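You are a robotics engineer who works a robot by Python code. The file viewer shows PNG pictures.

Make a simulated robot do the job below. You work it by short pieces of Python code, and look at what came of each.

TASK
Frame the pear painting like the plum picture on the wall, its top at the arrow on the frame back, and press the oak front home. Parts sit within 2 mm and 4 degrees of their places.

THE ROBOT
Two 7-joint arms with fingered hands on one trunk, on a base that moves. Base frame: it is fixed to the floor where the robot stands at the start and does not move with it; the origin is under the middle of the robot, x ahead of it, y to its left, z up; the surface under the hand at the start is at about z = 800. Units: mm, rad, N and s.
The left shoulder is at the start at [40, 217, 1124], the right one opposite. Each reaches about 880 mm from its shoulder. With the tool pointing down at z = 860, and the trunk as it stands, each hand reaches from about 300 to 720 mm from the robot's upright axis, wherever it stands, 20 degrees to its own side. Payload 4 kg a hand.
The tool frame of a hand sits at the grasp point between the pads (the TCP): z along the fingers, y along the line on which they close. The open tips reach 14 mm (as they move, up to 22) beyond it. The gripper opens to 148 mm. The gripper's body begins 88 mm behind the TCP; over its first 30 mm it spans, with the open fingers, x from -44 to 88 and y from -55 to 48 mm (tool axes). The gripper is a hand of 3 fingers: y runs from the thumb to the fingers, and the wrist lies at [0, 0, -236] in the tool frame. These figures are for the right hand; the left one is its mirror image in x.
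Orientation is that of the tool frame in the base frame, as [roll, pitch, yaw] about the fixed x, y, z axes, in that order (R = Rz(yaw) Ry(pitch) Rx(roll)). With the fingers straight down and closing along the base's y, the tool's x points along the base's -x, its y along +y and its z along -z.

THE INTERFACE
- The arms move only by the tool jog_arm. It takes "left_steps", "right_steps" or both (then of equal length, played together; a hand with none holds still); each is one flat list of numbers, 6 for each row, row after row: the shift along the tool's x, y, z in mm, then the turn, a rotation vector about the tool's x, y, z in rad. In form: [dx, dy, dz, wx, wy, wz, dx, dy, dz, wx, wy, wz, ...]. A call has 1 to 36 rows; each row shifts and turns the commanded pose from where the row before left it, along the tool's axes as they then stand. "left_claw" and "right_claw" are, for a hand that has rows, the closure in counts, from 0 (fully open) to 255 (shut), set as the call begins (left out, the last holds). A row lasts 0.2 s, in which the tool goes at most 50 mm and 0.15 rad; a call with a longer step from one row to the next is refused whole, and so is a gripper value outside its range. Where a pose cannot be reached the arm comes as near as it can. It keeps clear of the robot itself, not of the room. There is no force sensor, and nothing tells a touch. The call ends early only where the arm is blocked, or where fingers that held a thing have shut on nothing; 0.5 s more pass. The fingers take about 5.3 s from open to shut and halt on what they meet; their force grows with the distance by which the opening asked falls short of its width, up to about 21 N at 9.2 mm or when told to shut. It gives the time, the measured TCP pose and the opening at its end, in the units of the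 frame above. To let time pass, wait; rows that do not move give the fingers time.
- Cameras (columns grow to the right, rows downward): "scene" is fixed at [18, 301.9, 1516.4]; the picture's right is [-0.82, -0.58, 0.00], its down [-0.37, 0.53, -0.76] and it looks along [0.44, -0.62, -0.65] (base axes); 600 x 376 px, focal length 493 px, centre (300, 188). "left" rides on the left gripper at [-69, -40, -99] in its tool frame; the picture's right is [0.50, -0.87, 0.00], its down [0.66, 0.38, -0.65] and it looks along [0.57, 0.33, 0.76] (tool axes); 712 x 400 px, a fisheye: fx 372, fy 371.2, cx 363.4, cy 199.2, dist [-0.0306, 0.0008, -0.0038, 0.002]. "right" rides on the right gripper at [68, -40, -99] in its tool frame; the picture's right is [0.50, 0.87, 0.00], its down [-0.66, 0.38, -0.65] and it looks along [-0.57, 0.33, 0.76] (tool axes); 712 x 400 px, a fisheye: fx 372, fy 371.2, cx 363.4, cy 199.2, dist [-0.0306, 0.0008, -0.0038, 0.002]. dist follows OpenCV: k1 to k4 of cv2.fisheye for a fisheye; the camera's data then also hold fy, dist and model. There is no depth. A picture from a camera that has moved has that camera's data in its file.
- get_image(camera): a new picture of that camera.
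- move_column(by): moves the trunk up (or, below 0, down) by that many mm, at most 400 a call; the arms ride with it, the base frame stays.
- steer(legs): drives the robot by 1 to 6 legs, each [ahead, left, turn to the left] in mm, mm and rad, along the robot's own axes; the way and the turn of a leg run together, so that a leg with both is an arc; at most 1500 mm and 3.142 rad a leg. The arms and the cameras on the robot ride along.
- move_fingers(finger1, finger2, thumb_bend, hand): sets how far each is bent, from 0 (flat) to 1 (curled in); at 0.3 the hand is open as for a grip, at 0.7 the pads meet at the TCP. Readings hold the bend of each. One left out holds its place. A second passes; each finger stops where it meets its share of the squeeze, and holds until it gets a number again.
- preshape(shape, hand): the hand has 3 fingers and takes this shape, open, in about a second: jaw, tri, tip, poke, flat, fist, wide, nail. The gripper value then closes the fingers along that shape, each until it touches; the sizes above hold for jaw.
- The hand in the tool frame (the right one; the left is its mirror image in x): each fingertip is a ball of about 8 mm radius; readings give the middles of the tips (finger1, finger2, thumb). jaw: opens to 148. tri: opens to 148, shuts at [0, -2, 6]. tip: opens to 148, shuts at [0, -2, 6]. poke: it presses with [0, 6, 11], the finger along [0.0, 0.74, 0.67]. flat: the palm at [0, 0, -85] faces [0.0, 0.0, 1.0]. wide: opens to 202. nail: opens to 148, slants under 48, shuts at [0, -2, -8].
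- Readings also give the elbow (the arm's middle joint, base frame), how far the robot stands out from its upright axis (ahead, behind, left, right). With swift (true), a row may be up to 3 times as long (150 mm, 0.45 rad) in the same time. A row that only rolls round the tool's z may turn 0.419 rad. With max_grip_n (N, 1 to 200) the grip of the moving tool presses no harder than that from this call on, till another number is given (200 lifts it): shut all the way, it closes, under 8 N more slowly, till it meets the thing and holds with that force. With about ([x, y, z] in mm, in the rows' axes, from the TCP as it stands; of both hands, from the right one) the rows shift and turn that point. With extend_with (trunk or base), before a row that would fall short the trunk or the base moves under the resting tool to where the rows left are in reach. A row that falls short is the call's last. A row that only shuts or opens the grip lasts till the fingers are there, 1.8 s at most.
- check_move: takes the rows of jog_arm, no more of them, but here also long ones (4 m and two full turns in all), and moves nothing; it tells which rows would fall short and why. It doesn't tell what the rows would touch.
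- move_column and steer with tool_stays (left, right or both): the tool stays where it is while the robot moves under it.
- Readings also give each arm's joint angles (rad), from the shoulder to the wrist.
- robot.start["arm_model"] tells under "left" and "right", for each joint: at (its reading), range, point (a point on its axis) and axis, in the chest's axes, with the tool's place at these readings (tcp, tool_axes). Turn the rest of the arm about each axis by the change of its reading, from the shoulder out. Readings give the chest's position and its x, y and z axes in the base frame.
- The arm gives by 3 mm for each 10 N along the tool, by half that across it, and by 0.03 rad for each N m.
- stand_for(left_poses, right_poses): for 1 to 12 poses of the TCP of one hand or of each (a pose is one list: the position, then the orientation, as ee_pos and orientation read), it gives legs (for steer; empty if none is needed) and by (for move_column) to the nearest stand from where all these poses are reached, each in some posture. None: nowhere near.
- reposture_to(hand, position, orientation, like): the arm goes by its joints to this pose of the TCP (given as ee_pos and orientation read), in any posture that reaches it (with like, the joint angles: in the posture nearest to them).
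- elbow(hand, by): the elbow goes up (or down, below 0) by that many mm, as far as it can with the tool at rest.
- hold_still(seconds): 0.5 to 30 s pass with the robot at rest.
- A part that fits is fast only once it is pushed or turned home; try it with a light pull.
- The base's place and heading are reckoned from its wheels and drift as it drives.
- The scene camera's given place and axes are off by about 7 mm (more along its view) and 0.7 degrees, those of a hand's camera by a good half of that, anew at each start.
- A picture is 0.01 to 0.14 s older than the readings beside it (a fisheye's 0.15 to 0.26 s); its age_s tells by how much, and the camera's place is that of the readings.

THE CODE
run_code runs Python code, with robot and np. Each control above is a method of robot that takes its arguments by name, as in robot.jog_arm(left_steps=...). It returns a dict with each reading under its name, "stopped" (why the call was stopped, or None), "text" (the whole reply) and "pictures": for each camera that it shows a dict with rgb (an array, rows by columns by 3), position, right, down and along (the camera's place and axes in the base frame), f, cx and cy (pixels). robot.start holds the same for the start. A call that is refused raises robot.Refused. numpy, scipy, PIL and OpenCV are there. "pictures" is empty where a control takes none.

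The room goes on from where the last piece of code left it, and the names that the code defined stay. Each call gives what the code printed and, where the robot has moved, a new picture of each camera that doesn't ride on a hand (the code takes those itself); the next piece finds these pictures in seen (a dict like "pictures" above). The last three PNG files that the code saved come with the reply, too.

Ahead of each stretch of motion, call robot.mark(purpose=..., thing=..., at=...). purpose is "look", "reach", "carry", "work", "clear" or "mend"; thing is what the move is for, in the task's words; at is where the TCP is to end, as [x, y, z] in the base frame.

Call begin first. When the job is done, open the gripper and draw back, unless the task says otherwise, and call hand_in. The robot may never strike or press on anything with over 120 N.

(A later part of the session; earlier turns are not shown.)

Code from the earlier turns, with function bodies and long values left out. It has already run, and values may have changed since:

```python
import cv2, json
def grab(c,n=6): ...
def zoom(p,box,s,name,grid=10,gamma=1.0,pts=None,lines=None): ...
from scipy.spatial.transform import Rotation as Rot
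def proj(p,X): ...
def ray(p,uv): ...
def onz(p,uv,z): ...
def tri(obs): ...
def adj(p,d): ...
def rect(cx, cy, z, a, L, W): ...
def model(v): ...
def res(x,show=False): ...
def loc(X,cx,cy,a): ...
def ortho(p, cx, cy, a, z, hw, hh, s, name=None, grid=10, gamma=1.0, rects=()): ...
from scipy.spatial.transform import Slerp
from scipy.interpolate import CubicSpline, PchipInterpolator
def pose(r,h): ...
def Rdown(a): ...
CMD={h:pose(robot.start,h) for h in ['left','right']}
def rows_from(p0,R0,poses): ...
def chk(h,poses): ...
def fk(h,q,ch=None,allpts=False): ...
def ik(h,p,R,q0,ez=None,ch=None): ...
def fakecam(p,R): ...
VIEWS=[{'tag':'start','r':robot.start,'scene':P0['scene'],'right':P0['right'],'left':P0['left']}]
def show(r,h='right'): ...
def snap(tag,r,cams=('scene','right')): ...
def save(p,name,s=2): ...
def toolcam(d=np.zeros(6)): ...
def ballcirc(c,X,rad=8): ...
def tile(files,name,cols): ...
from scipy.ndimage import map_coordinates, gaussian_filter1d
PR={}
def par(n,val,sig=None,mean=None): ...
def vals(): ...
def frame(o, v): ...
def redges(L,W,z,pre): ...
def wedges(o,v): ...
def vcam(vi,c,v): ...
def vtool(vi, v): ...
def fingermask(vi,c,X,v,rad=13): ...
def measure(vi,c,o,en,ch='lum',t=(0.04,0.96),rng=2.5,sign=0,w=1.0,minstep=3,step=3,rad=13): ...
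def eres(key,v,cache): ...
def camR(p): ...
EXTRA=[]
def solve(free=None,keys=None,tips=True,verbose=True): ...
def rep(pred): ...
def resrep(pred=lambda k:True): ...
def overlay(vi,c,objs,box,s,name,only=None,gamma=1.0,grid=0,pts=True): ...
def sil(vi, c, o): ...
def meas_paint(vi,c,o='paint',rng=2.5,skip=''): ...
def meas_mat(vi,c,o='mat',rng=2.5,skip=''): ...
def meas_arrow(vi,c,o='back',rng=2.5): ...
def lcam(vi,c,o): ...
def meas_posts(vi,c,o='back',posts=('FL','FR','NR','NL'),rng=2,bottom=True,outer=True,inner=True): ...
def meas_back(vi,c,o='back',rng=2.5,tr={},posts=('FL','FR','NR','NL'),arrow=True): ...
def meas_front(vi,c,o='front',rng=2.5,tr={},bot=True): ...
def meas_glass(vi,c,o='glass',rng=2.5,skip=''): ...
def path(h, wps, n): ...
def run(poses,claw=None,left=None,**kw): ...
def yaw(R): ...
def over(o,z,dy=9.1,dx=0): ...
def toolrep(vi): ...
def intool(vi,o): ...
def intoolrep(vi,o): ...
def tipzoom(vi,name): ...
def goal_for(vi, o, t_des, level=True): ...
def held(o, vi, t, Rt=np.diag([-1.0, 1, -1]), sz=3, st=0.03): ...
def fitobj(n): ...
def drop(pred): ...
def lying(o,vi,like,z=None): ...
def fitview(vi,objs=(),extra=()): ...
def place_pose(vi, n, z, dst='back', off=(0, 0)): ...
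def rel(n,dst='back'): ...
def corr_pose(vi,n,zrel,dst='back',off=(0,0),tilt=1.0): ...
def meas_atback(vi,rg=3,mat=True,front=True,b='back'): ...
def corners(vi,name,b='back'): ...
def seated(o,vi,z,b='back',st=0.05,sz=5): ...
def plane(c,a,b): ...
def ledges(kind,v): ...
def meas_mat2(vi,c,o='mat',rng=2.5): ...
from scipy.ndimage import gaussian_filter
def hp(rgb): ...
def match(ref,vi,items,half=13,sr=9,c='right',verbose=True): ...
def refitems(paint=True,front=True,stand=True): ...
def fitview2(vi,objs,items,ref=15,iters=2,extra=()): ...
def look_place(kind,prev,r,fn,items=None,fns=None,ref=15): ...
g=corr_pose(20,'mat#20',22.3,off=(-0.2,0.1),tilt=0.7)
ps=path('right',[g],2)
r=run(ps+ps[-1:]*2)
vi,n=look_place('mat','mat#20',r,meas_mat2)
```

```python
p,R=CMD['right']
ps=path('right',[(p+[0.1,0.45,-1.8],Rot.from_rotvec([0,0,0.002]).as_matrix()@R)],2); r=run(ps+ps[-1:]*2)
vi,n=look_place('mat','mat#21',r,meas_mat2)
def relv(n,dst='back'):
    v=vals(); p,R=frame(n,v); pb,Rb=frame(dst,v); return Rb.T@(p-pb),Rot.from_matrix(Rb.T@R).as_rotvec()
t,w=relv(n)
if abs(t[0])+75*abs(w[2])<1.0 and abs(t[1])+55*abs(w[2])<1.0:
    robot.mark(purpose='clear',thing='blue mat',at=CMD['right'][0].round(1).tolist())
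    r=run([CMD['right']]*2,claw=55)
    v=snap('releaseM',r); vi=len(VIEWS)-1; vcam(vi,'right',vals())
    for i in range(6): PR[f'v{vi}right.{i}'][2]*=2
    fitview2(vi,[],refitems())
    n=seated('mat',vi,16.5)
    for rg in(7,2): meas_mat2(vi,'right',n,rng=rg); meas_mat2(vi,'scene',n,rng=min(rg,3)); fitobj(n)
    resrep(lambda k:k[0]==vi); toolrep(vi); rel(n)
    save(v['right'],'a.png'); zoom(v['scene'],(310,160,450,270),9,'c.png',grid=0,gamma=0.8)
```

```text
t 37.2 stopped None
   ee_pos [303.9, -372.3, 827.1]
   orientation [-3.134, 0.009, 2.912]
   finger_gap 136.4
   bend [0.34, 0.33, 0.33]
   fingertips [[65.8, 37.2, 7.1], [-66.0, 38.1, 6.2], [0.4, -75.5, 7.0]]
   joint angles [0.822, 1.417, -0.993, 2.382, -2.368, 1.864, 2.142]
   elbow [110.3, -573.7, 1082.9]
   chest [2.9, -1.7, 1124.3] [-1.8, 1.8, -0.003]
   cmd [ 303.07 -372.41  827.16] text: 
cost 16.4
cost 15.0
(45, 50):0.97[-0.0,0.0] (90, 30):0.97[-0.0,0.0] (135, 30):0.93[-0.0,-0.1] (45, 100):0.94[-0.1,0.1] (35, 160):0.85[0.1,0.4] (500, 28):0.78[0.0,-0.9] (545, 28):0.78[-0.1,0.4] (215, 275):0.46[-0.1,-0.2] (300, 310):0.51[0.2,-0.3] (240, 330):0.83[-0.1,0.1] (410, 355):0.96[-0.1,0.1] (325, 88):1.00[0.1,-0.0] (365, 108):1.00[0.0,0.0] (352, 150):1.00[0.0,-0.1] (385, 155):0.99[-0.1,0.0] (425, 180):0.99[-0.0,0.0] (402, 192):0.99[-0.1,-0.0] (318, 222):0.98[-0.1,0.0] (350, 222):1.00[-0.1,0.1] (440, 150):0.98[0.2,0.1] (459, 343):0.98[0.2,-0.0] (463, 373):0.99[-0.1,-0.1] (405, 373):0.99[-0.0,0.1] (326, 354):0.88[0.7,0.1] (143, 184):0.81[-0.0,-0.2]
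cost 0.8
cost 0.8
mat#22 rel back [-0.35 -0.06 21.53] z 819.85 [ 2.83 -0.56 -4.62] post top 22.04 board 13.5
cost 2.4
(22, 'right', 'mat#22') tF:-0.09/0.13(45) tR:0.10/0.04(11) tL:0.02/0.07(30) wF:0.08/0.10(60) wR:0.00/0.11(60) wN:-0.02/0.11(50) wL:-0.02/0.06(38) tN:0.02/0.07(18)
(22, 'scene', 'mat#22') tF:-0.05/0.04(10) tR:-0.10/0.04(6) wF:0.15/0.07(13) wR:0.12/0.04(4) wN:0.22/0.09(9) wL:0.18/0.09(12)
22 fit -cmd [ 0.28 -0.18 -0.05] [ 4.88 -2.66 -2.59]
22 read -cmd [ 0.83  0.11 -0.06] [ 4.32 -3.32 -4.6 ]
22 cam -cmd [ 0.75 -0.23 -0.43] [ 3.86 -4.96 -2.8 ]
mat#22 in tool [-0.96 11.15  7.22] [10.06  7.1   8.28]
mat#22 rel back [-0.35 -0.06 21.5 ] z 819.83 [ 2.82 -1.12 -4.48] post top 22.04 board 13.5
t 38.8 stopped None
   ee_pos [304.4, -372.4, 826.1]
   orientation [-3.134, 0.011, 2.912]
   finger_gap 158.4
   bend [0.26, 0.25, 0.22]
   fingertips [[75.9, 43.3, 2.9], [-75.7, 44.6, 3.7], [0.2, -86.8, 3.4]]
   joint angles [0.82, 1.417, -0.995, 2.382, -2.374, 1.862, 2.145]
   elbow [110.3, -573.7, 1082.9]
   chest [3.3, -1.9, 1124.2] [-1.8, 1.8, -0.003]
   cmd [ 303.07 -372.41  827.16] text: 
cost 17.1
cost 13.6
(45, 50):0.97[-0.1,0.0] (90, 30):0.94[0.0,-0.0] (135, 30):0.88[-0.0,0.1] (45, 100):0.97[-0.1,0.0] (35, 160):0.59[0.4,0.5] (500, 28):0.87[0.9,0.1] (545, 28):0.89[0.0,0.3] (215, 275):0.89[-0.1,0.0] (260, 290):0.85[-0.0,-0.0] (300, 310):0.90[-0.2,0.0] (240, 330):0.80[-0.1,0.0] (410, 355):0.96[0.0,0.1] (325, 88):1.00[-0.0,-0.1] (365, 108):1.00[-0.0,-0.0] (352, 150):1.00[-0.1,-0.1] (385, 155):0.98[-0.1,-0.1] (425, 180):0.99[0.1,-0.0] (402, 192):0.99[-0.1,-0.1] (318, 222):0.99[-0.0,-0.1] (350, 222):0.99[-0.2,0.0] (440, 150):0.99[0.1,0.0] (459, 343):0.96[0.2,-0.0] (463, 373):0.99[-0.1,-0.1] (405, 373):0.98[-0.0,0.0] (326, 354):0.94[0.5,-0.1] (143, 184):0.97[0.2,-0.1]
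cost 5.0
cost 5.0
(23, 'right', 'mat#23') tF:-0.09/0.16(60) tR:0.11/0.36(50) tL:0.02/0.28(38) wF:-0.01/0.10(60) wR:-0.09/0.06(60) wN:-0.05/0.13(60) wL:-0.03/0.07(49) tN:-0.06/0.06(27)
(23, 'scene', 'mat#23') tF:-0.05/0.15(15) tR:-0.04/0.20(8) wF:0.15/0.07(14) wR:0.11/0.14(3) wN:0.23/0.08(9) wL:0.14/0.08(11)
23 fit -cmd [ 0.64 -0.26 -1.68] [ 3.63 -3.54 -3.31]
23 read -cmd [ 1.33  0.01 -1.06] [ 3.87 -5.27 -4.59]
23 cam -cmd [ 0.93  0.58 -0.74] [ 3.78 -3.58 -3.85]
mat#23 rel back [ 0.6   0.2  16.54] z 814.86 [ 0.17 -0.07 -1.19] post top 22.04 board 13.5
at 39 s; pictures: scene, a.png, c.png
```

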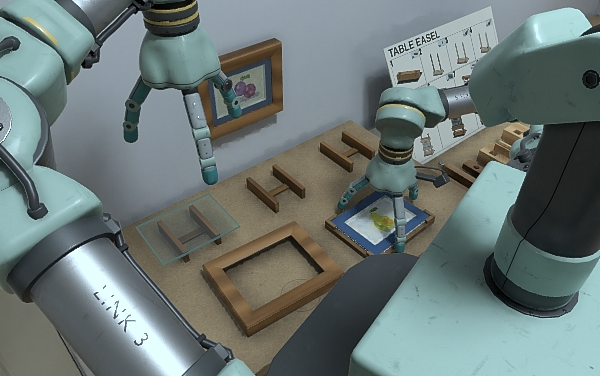

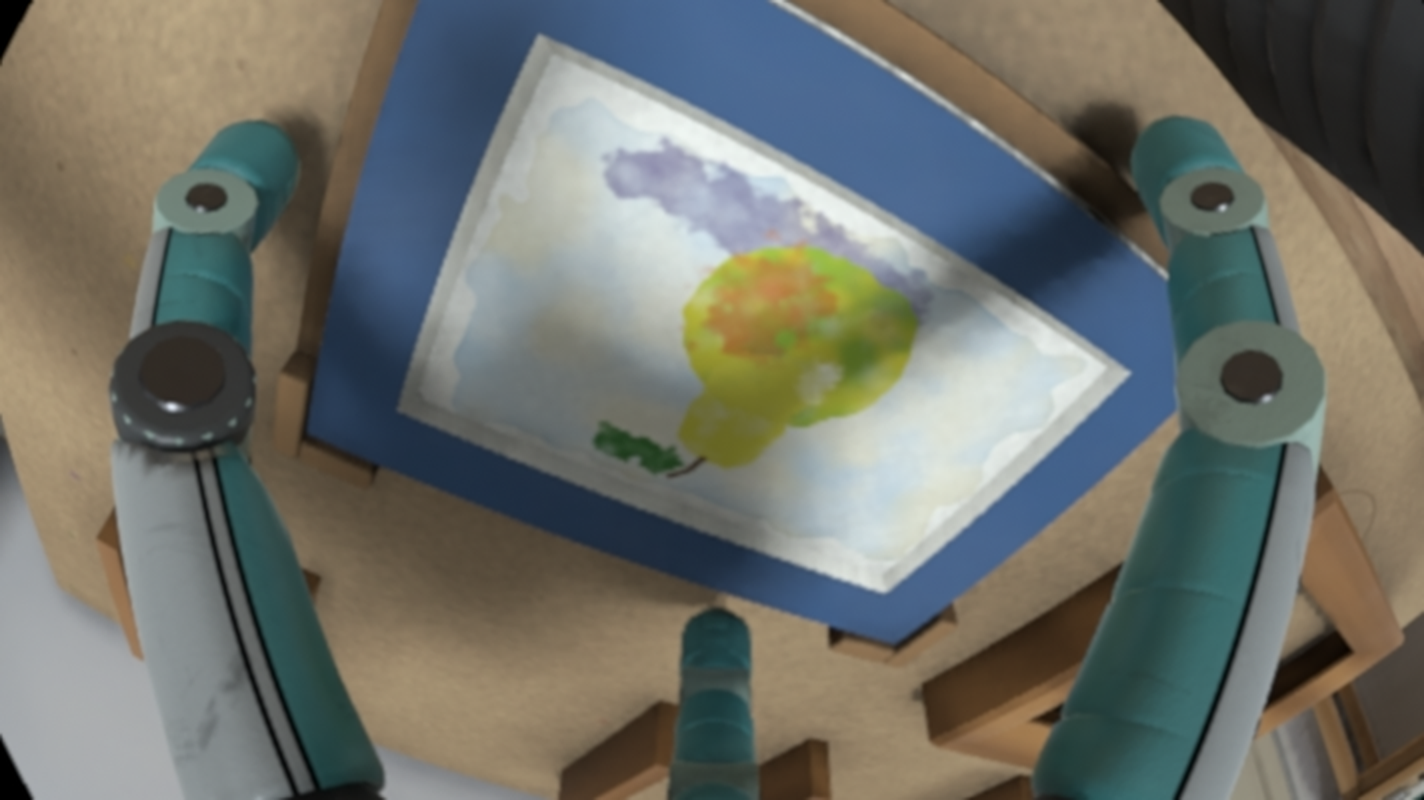

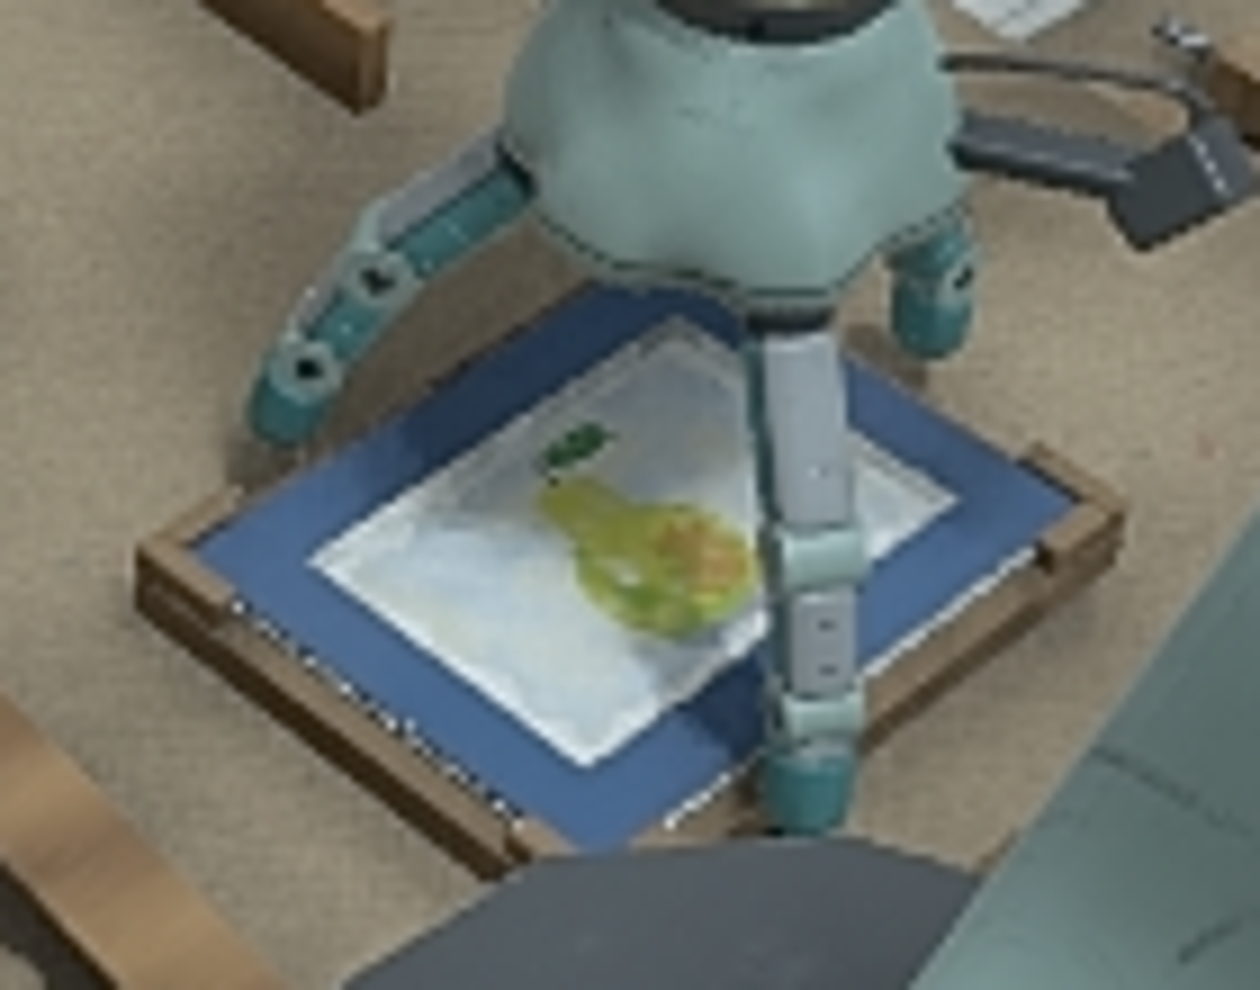

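```python
p,R=CMD['right']; pt,Rt=over('glass',852,10)
ps=path('right',[(p+[3,3,26],R),((p+pt)/2*[1,1,0]+[0,0,876],Rdown(-0.255)),(pt,Rt)],14); ps=ps+ps[-1:]*2
pl,Rl=CMD['left']; ls=path('left',[(pl+[-15,175,0],Rl)],7); ls=ls+ls[-1:]*(len(ps)-7)
c=robot.check_move(right_steps=rows_from(*CMD['right'],ps),left_steps=rows_from(*CMD['left'],ls)); print(c['text'])
if 'would fall short' not in c['text']:
    robot.mark(purpose='reach',thing='glass',at=over('glass',834,10)[0].round(1).tolist())
    r=run(ps,left=ls); show(r,'left')
    v=snap('hoverG',r); vi=len(VIEWS)-1; print(vi)
    overlay(vi,'right',['glass'],(0,0,712,400),2,'a.png',only=lambda e:True)
    zoom(v['right'],(140,0,610,320),3,'b.png',grid=0)
```

```text
every row is in reach
left fingertips at the last pose, as now bent (base frame): [[505.0, 170.0, 1131.0], [363.0, 170.0, 1131.0], [434.0, 47.0, 1131.0]]
right fingertips at the last pose, as now bent (base frame): [[527.0, -61.0, 847.0], [673.0, -103.0, 848.0], [564.0, -207.0, 848.0]]
Traceback (most recent call last):
  File "code37", line 8, in <module>
    r=run(ps,left=ls); show(r,'left')
  File "code15", line 13, in run
    r=robot.jog_arm(**a,**kw)
Refused: row 6 steps farther than a row can; nothing moved
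at 39 s; pictures: scene
```

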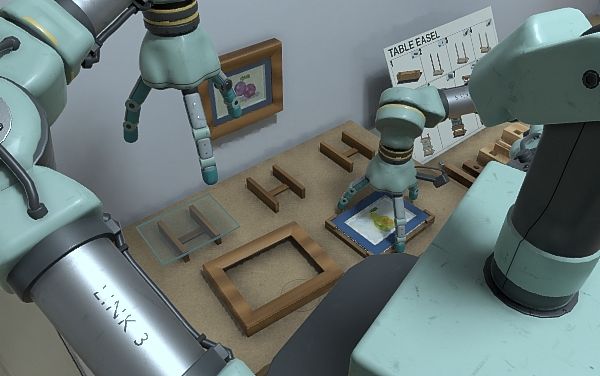

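```python
ps=path('right',[(p+[3,3,26],R),((p+pt)/2*[1,1,0]+[0,0,876],Rdown(-0.255)),(pt,Rt)],16); ps=ps+ps[-1:]*2
ls=path('left',[(pl+[-15,175,0],Rl)],8); ls=ls+ls[-1:]*(len(ps)-8)
print(np.linalg.norm(np.array(rows_from(*CMD['right'],ps)).reshape(-1,6)[:,:3],axis=1))
robot.mark(purpose='reach',thing='glass',at=over('glass',834,10)[0].round(1).tolist())
r=run(ps,left=ls); show(r,'left')
v=snap('hoverG',r); vi=len(VIEWS)-1; print(vi)
overlay(vi,'right',['glass'],(0,0,712,400),2,'a.png',only=lambda e:True)
zoom(v['right'],(140,0,610,320),3,'b.png',grid=0)
```

```text
[ 5.27 14.96 10.28 16.07 27.93 38.86 45.11 43.96 37.76 36.18 33.96 30.59 26.01 20.17 13.04  4.63  0.    0.  ]
t 43.0 stopped None
   ee_pos [588.7, -123.5, 850.9]
   orientation [-3.138, 0.0, 2.857]
   finger_gap 158.5
   bend [0.26, 0.25, 0.22]
   fingertips [[75.9, 43.3, 2.9], [-75.7, 44.6, 3.7], [0.2, -86.8, 3.4]]
   joint angles [1.381, 0.365, -1.328, 1.293, -2.501, 2.08, 2.042]
   elbow [388.2, -322.6, 1063.9]
   chest [6.5, -0.9, 1124.0] [-1.8, 1.8, -0.003]
   cmd [ 587.92 -124.02  852.  ] text: 
t 43.0 stopped None
   ee_pos [435.4, 127.4, 1135.1]
   orientation [-3.137, 0.0, -3.14]
   finger_gap 147.9
   bend [0.3, 0.3, 0.3]
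   fingertips [[-71.4, 41.2, 5.4], [71.0, 41.4, 6.0], [0.4, -81.5, 5.4]]
   joint angles [2.101, 0.527, -1.51, 1.716, -1.888, 2.279, -1.129]
   elbow [323.7, 375.9, 1293.7]
   chest [6.5, -0.9, 1124.0] [-1.8, 1.8, -0.003]
24
at 43 s; pictures: scene, a.png, b.png
```

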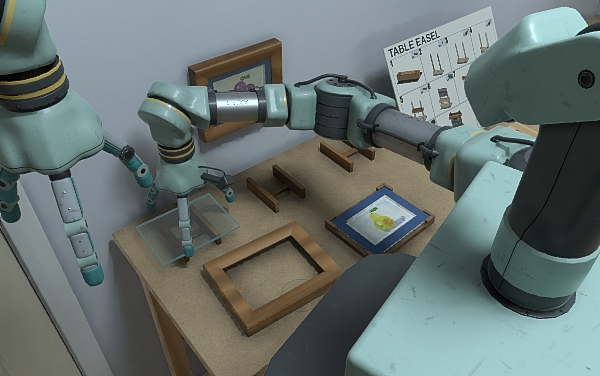

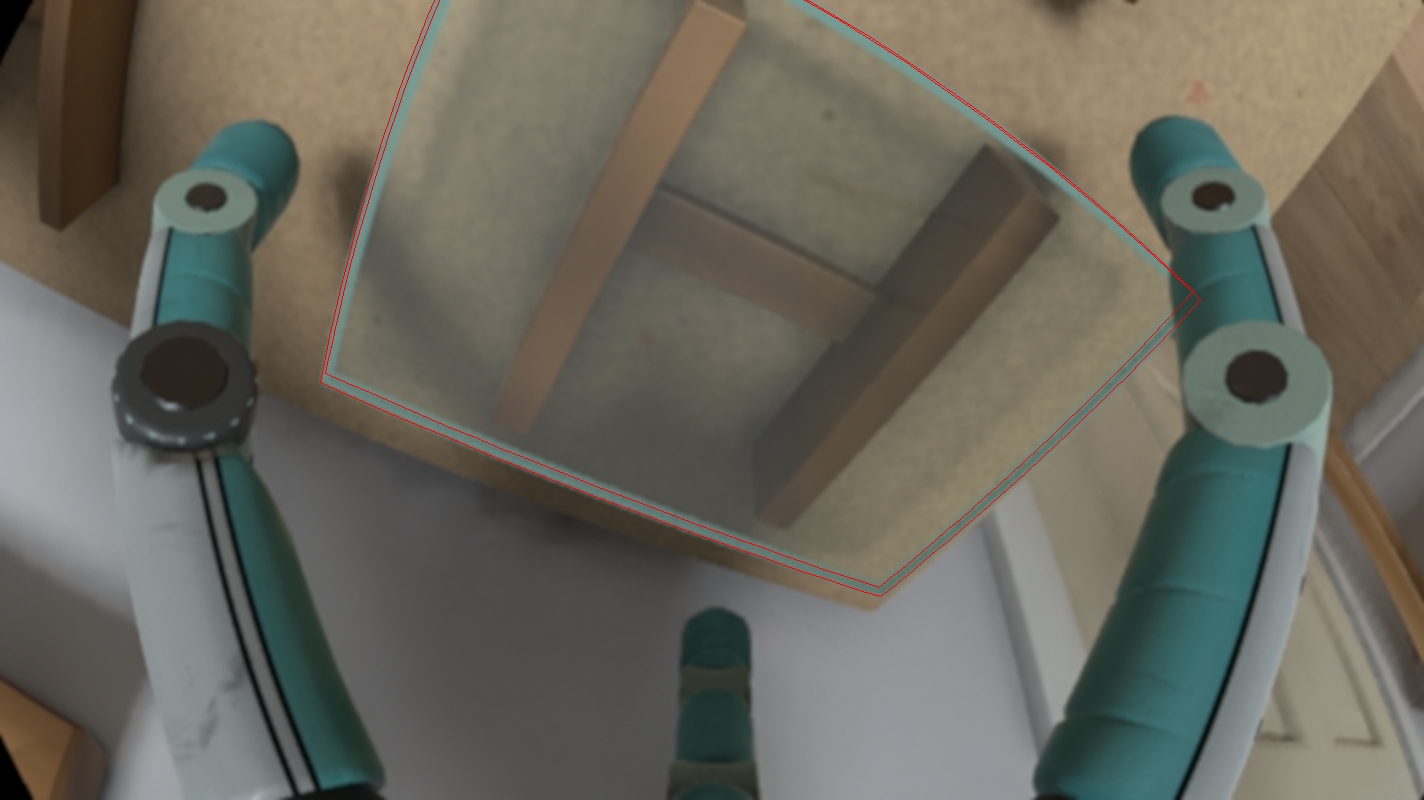

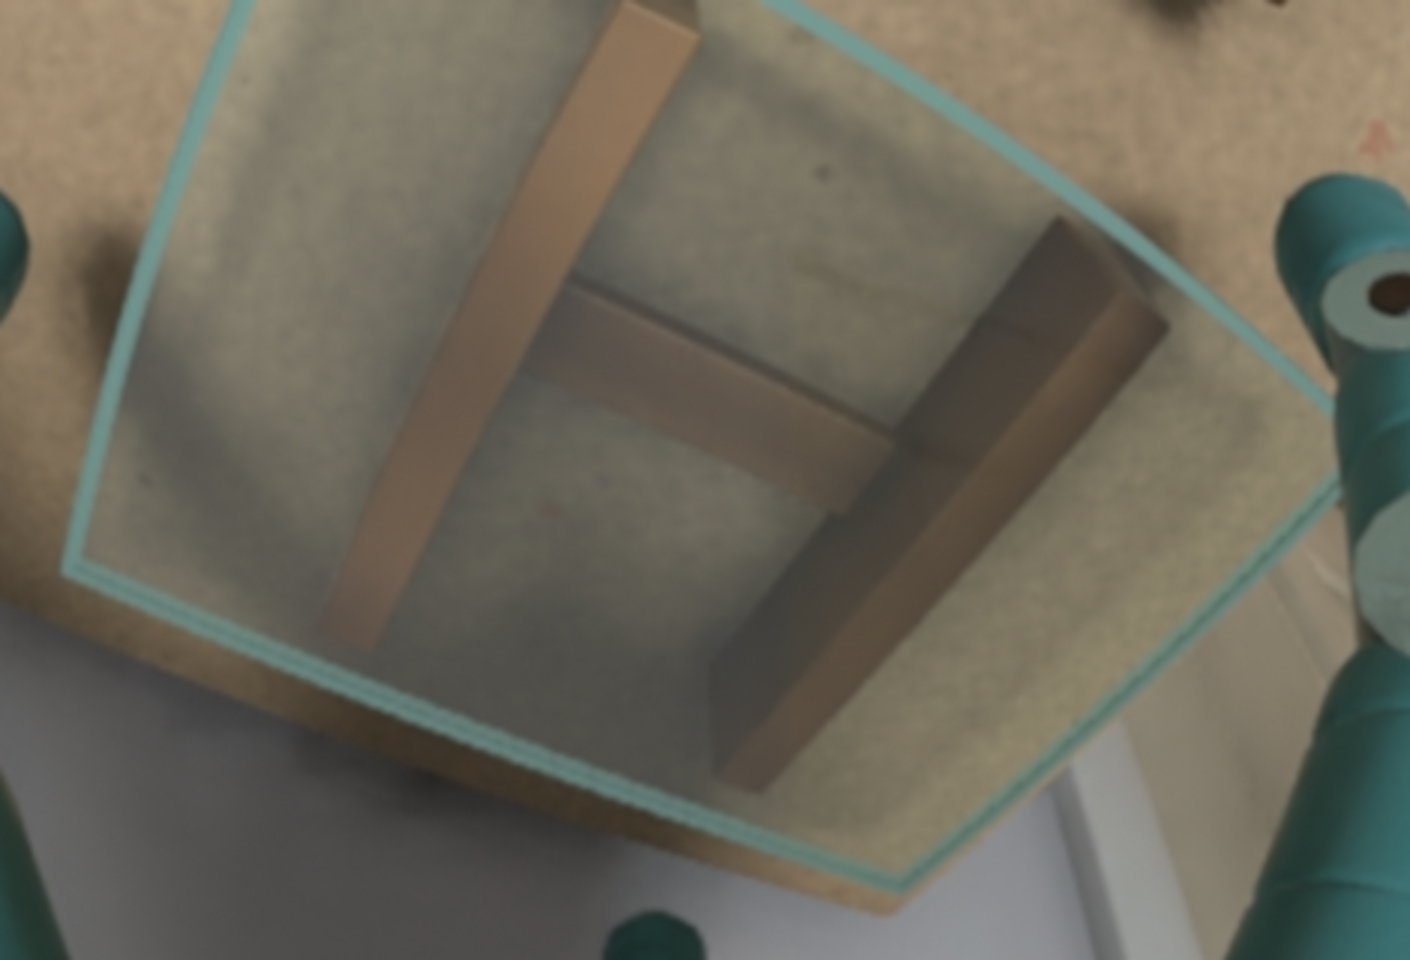

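```python
def meas_glass2(vi,c,o='glass',rng=2.5):
    for en in sil(vi,c,o): measure(vi,c,o,en,'red',rng=rng,sign=-1,w=0.8 if c=='right' else 0.4,minstep=6)
vi=24
drop(lambda k:k[2]=='glass' and k[1]=='right')
for rg in(4,2): meas_glass2(vi,'right',rng=rg); fitview(vi,['glass'])
resrep(lambda k:k[2]=='glass'); toolrep(vi); intoolrep(vi,'glass'); rep(lambda k:k.startswith('glass') or k in('tg','zt','hs','tm'))
n=held('glass',vi,*intool(vi,'glass')); meas_glass2(vi,'right',n,2); fitobj(n); intoolrep(vi,n); resrep(lambda k:k[2]==n); drop(lambda k:k[2]==n)
```

```text
cost 5.1
cost 5.1
(0, 'scene', 'glass') tF:0.41/0.04(24) tR:0.41/0.06(13) bN:0.26/0.07(26) bL:0.38/0.06(14)
(24, 'right', 'glass') tF:0.03/0.08(60) tR:0.01/0.07(47) bN:0.04/0.11(27) tL:-0.01/0.13(44)
24 fit -cmd [-0.11  1.21 -0.13] [-1.95  0.97 -2.81]
24 read -cmd [ 0.78  0.52 -1.1 ] [-3.45  1.   -2.98]
24 cam -cmd [-0.26  1.12  0.2 ] [-2.05  0.8  -2.98]
glass in tool [-0.37  9.23 26.08] [ 2.15 -0.39  1.38]
glass.x=590.73±0.37, glass.y=-114.10±0.35, glass.a=-0.2830±0.0030, zt=798.33±0.72, hs=27.45±0.46, tm=2.92±0.17, tg=3.36±0.18
cost 0.5
glass#24 in tool [-0.36  9.25 26.04] [1.62 0.04 1.04]
(24, 'right', 'glass#24') tF:0.03/0.09(60) tR:-0.01/0.07(47) bN:0.03/0.12(27) tL:-0.00/0.12(44)
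at 43 s; pictures: none, as the robot has not moved
```

```python
for k in list(PR):
    if k.startswith('glass#24'): PR.pop(k)
par('tg',3.05,0.1); fitview(24,['glass']); intoolrep(24,'glass')
g=goal_for(24,'glass',[-0.7,10.2,7.3]); print(g[0],yaw(g[1]))
ps=path('right',[g],4); r=run(ps+ps[-1:]*2)
v=snap('downG',r); vi=len(VIEWS)-1; vcam(vi,'right',vals())
for i in range(6): PR[f'v{vi}right.{i}'][2]*=2
for rg in(9,4,2): meas_glass2(vi,'right',rng=rg); fitview(vi)
resrep(lambda k:k[0]==vi); toolrep(vi); intoolrep(vi,'glass')
t,_=intool(vi,'glass')
if abs(t[0]+0.5)<2 and abs(t[1]-10)<2.5 and abs(t[2]-7.3)<1.1:
    r=run([CMD['right']]*3,claw=255,max_grip_n=7)
    v=snap('gripG',r); vi=len(VIEWS)-1
    n=held('glass',vi,np.array([-0.8,10.5,7.3]))
    for rg in(7,2): meas_glass2(vi,'right',n,rng=rg); fitobj(n)
    intoolrep(vi,n); ip=intool(vi,n)
    if abs(ip[0][2]-7)<1.8:
        robot.mark(purpose='carry',thing='glass',at=[304,-372,827])
        p,R=CMD['right']
        ps=path('right',[(p+[0,0,8],R)],3); r=run(ps+ps[-1:]*2)
        if r['stopped']: r=run([CMD['right']],claw=55)
        v=snap('liftG',r); vi=len(VIEWS)-1
        n=held('glass',vi,*ip)
        for rg in(7,2): meas_glass2(vi,'right',n,rng=rg); fitobj(n)
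        intoolrep(vi,n); resrep(lambda k:k[0]==vi)
    overlay(vi,'right',[n],(0,0,712,400),2,'a.png')
```

```text
cost 6.7
glass in tool [-0.36  9.23 25.78] [ 2.33 -0.75  1.5 ]
[ 587.3  -124.91  833.49] -0.28013803664830966
t 44.4 stopped None
   ee_pos [587.9, -126.5, 832.7]
   orientation [-3.138, 0.0, 2.857]
   finger_gap 158.5
   bend [0.26, 0.25, 0.22]
   fingertips [[75.9, 43.3, 2.9], [-75.7, 44.6, 3.7], [0.2, -86.8, 3.4]]
   joint angles [1.346, 0.37, -1.326, 1.295, -2.512, 2.049, 2.054]
   elbow [385.2, -320.3, 1053.8]
   chest [6.5, -0.9, 1124.0] [-1.8, 1.8, -0.003]
   cmd [ 587.3  -124.91  833.49] text: 
cost 0.9
cost 0.9
cost 0.9
(25, 'right', 'glass') tF:-0.02/0.15(58) tR:0.06/0.11(49) bN:-0.03/0.08(25) tL:0.05/0.08(32)
25 fit -cmd [-0.89 -0.14 -0.49] [-5.23  2.3  -5.39]
25 read -cmd [ 0.6  -1.59 -0.79] [-5.48  2.38 -4.48]
25 cam -cmd [-0.27 -0.38 -0.08] [-5.81  1.64 -4.8 ]
glass in tool [-1.09 11.7   7.19] [3.33 0.   2.48]
t 47.2 stopped None
   ee_pos [587.7, -126.2, 832.5]
   orientation [-3.138, 0.0, 2.857]
   finger_gap 135.7
   bend [0.33, 0.34, 0.35]
   fingertips [[66.6, 37.2, 6.0], [-65.5, 36.1, 7.1], [-0.3, -69.3, 7.3]]
   joint angles [1.346, 0.368, -1.326, 1.295, -2.512, 2.049, 2.054]
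   elbow [385.2, -320.3, 1053.8]
   chest [6.4, -0.9, 1124.0] [-1.8, 1.8, -0.003]
   cmd [ 587.3  -124.91  833.49] text: 
cost 0.2
cost 0.2
glass#26 in tool [-0.67  9.79  7.06] [ 0.95 -1.69  3.73]
t 48.4 stopped None
   ee_pos [586.5, -125.3, 840.5]
   orientation [-3.138, 0.0, 2.857]
   finger_gap 134.9
   bend [0.33, 0.34, 0.35]
   fingertips [[66.6, 37.2, 6.0], [-65.2, 36.9, 7.1], [-0.2, -68.6, 7.1]]
   joint angles [1.36, 0.37, -1.328, 1.297, -2.506, 2.061, 2.051]
   elbow [386.9, -320.0, 1056.5]
   chest [6.6, -1.0, 1124.0] [-1.8, 1.8, -0.003]
   cmd [ 587.3  -124.91  841.49] text: 
cost 0.1
cost 0.1
glass#27 in tool [ 0.05 15.34  6.87] [ 2.61 -2.98  0.94]
(27, 'right', 'glass#27') tF:-0.01/0.08(38) bN:0.00/0.04(18)
at 48 s; pictures: scene, a.png
```

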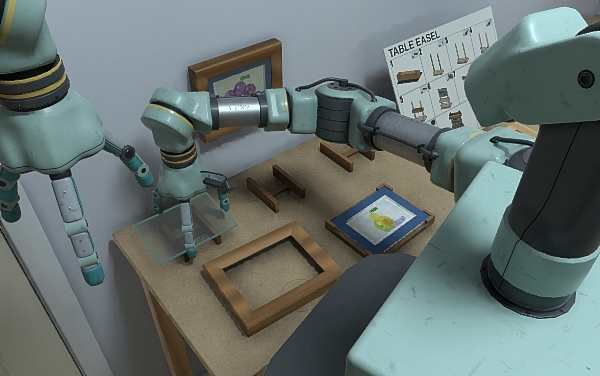

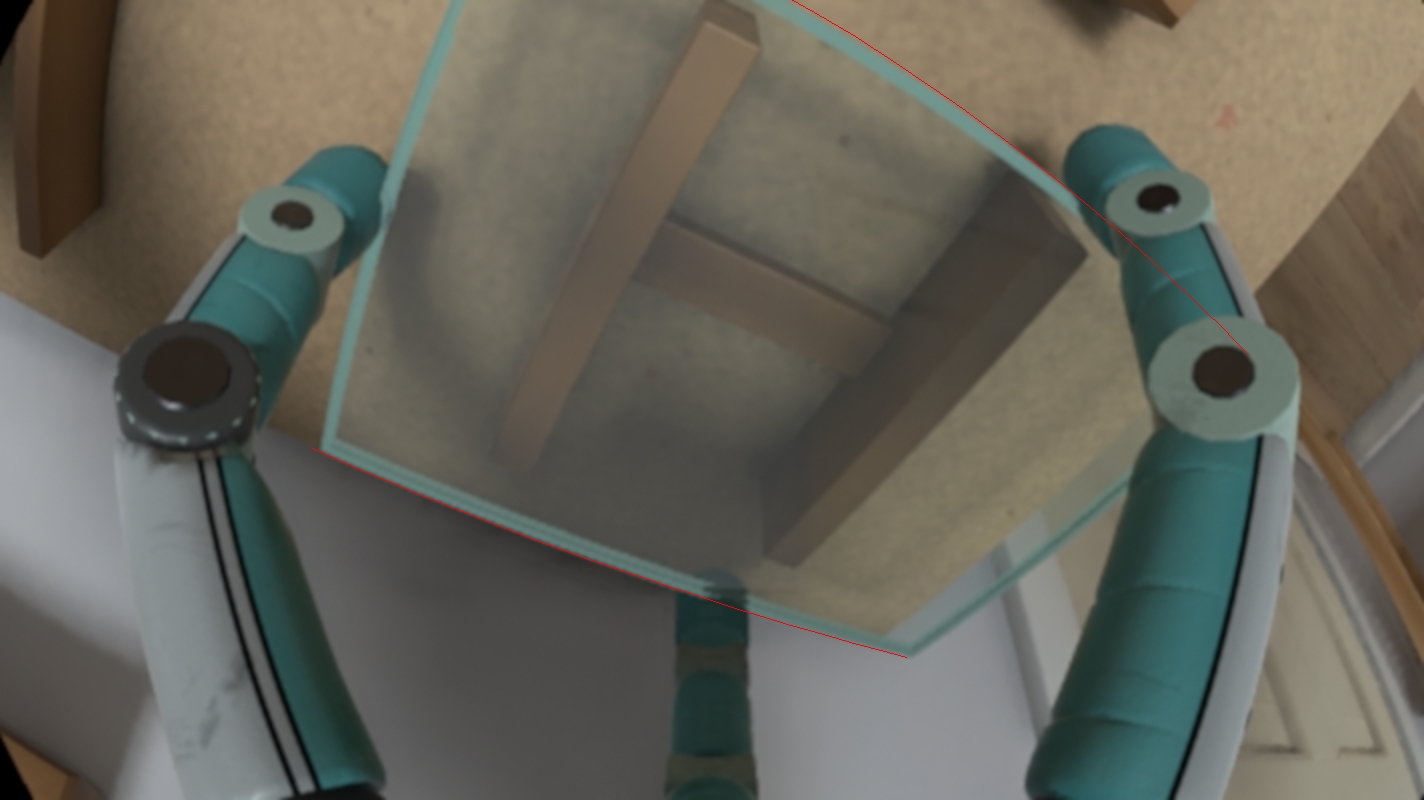

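```python
for vi in (26,27):
    n=held('glass',vi,np.array([-0.4,18.5,7.0]))
    for rg in(7,3,2): meas_glass2(vi,'right',n,rng=rg); fitobj(n)
    intoolrep(vi,n); resrep(lambda k:k[0]==vi)
v=snap('liftG2',r); vi=len(VIEWS)-1
n=held('glass',vi,*intool(27,'glass#27'))
for rg in(7,3,2): meas_glass2(vi,'right',n,rng=rg); fitobj(n)
intoolrep(vi,n)
overlay(26,'right',['glass#26'],(0,0,712,400),2,'a.png'); overlay(vi,'right',[n],(0,0,712,400),2,'b.png')
print(VIEWS[26]['r']['text'][:200]); print(VIEWS[27]['r']['text'][-400:])
```

```text
cost 0.4
cost 0.4
cost 0.4
glass#26 in tool [-0.58 16.72  6.79] [1.98 1.71 4.87]
(26, 'right', 'glass#26') tF:-0.03/0.12(47) bN:0.01/0.06(17) tR:0.01/0.12(14) tL:0.03/0.08(23)
cost 0.3
cost 0.3
cost 0.3
glass#27 in tool [-0.38 16.96  6.97] [7.75 5.02 6.95]
(27, 'right', 'glass#27') tF:-0.01/0.08(46) bN:-0.01/0.05(18) tR:0.01/0.09(12) tL:0.01/0.08(27)
cost 0.2
cost 0.2
cost 0.2
glass#28 in tool [-0.38 16.96  6.98] [7.87 4.91 7.14]
time_s: 47.2
left_ee_pos: [433.7, 126.9, 1136.8]
left_orientation: [-3.137, 0.0, -3.14]
left_finger_gap: 147.9
left_shape: jaw
left_bend: [0.3, 0.3, 0.3]
left_fingertips: [[-71.4, 41.2, 5.4], [71.0, 4
ngles: [1.36, 0.37, -1.328, 1.297, -2.506, 2.061, 2.051]
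right_elbow: [386.9, -320.0, 1056.5]
right joints allow a turn about the tool's z of: [1.047, -5.236]
trunk travel left (down, up): [-294.0, 212.0]
robot x, y, heading: [-1.8, 1.8, -0.003]
stands out: [673.0, 276.0, 439.0, 397.0]
chest position: [6.6, -1.0, 1124.0]
chest axes: [[1.0, 0.0, -0.0051], [0.0, 1.0, -0.0001], [0.0051, 0.0001, 1.0]]
at 48 s; pictures: a.png, b.png
```

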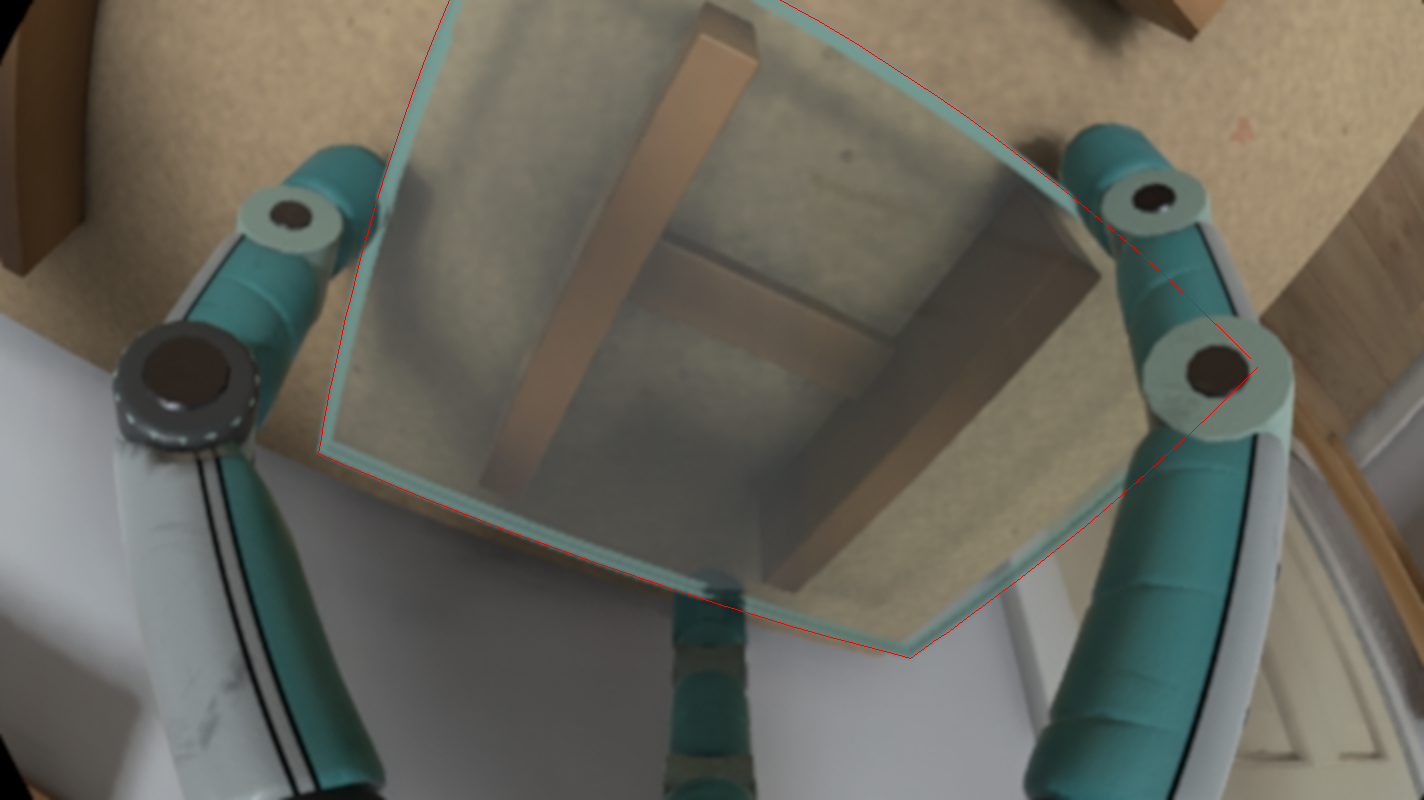

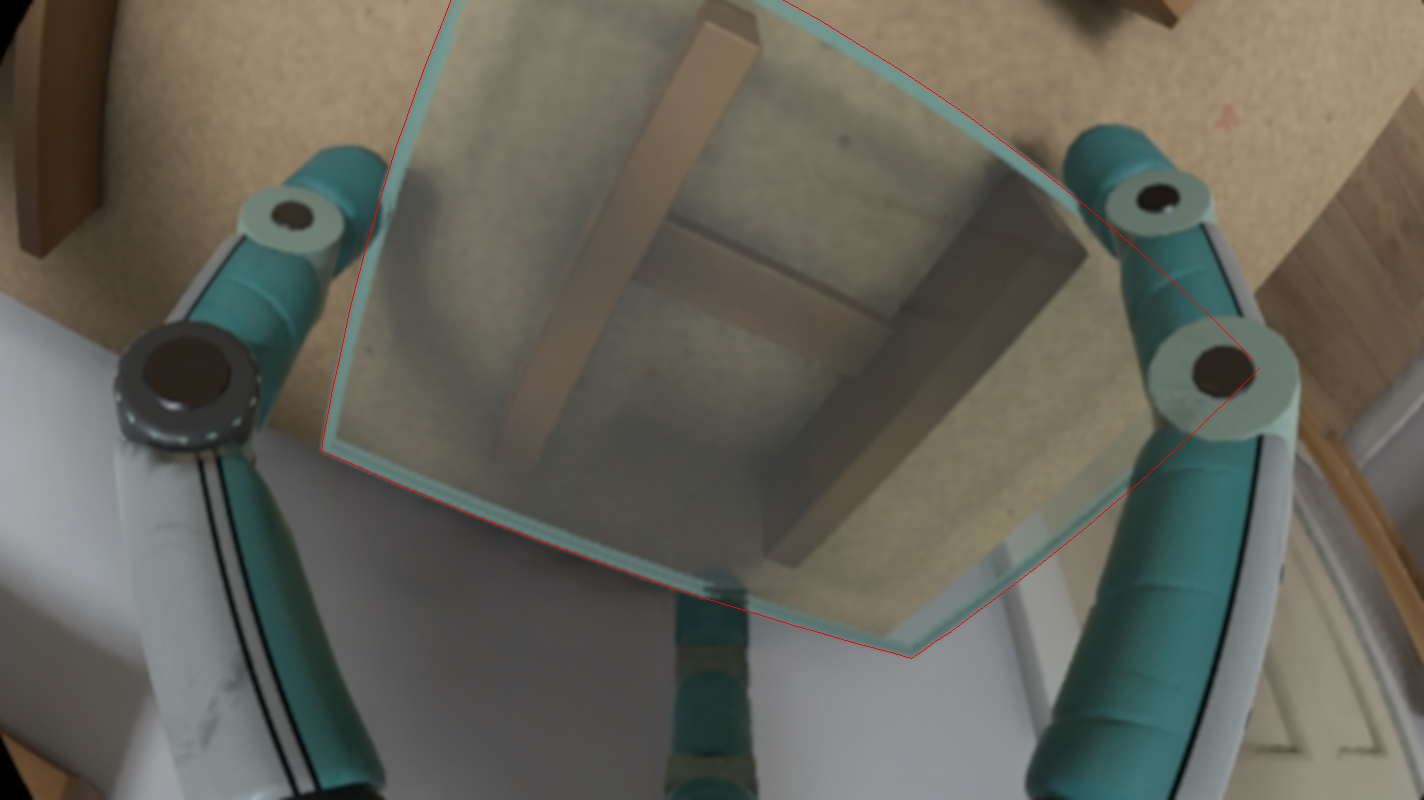

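```python
def path(h,wps,n):
    p0,R0=CMD[h]; ps=np.array([p0]+[np.array(w[0],float) for w in wps]); Rs=Rot.from_matrix([R0]+[w[1] for w in wps])
    d=np.r_[0,np.cumsum(np.maximum(np.linalg.norm(np.diff(ps,axis=0),axis=1),1e-3))]
    f=PchipInterpolator(d,ps); sl=Slerp(d,Rs); u=np.linspace(0,d[-1],600); al=np.r_[0,np.cumsum(np.linalg.norm(np.diff(f(u),axis=0),axis=1)+1e-9)]
    t=np.arange(1,n+1)/n; s=np.clip(np.interp((3*t**2-2*t**3)*al[-1],al,u),0,d[-1])
    return [(f(x),sl(x).as_matrix()) for x in s]
drop(lambda k:k[0] in(26,27))
v=vals(); ZP=v['zt']+v['hb']+v['hp']
pt,Rt=place_pose(28,'glass#28',ZP+3.5); pt=pt+[-0.4,0,1.0]
robot.mark(purpose='carry',thing='glass',at=(pt-[0,0,5]).round(1).tolist())
p,R=CMD['right']; print(pt,yaw(Rt))
ps=path('right',[(p+[-6,-4,16],R),((p+pt)/2*[1,1,0]+[0,0,866],Rdown(-0.25)),(pt+[8,6,18],Rt),(pt,Rt)],20)
r=run(ps+ps[-1:]*2)
if r['stopped']: r=run([CMD['right']],claw=55)
else:
    vi,n=look_place('glass','glass#28',r,meas_glass2,fns=lambda *a,**k:None)
    overlay(vi,'right',[n],(0,0,712,400),2,'a.png')
    corners(vi,'b.png'); overlay(vi,'scene',[n],(310,160,450,270),9,'c.png',gamma=0.8,only=lambda e:e in('tF','tR','bN','bL'))
```

```text
[ 302.67 -378.42  831.97] -0.22193698947800647
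t 53.7 stopped None
   ee_pos [302.8, -378.6, 830.4]
   orientation [-3.134, 0.003, 2.921]
   finger_gap 135.4
   bend [0.33, 0.33, 0.35]
   fingertips [[66.1, 37.8, 6.9], [-65.7, 37.1, 6.9], [-0.2, -68.6, 7.1]]
   joint angles [1.005, 1.454, -1.194, 2.372, -2.32, 1.803, 2.143]
   elbow [102.1, -573.6, 1096.5]
   chest [3.9, -1.6, 1125.5] [-1.8, 1.8, -0.003]
   cmd [ 302.67 -378.42  831.97] text: 
cost 19.3
cost 13.4
(45, 50):0.97[-0.0,0.0] (90, 30):0.95[0.0,-0.0] (135, 30):0.91[-0.0,-0.1] (45, 100):0.96[-0.0,0.1] (500, 28):0.82[0.8,-0.1] (545, 28):0.77[-0.1,0.1] (300, 310):0.53[0.2,-0.4] (240, 330):0.80[0.0,0.1] (410, 355):0.97[-0.1,0.1] (325, 88):1.00[-0.1,-0.1] (365, 108):0.99[0.0,0.2] (352, 150):0.98[0.1,-0.0] (385, 155):0.92[-0.0,0.1] (425, 180):0.95[0.2,-0.0] (402, 192):0.96[0.0,-0.0] (318, 222):0.97[-0.1,0.1] (350, 222):0.97[-0.1,0.0] (440, 150):0.89[-0.2,-0.1] (459, 343):0.98[-0.0,0.1] (463, 373):0.99[0.1,0.1] (695, 321):0.98[0.0,-0.1] (405, 373):0.98[-0.1,-0.0] (143, 184):0.54[0.8,-0.2]
cost 0.3
cost 0.4
glass#29 rel back [-0.97 -0.9  25.37] z 823.7 [-3.87  2.15 -0.69] post top 22.04 board 13.5
cost 0.4
(29, 'right', 'glass#29') tF:-0.02/0.10(45) tR:-0.01/0.05(12) bN:-0.00/0.13(18) tL:0.01/0.10(27)
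29 fit -cmd [-1.05 -1.18 -1.31] [2.18 1.59 1.41]
29 read -cmd [ 0.13 -0.18 -1.57] [0.67 1.83 1.37]
29 cam -cmd [-0.3  -0.18 -1.32] [1.43 0.31 0.73]
glass#29 in tool [-0.61 17.51  6.86] [2.21 5.03 5.04]
glass#29 rel back [-0.97 -0.9  25.37] z 823.7 [-3.87  2.15 -0.69] post top 22.04 board 13.5
at 54 s; pictures: scene, a.png, b.png, c.png
```

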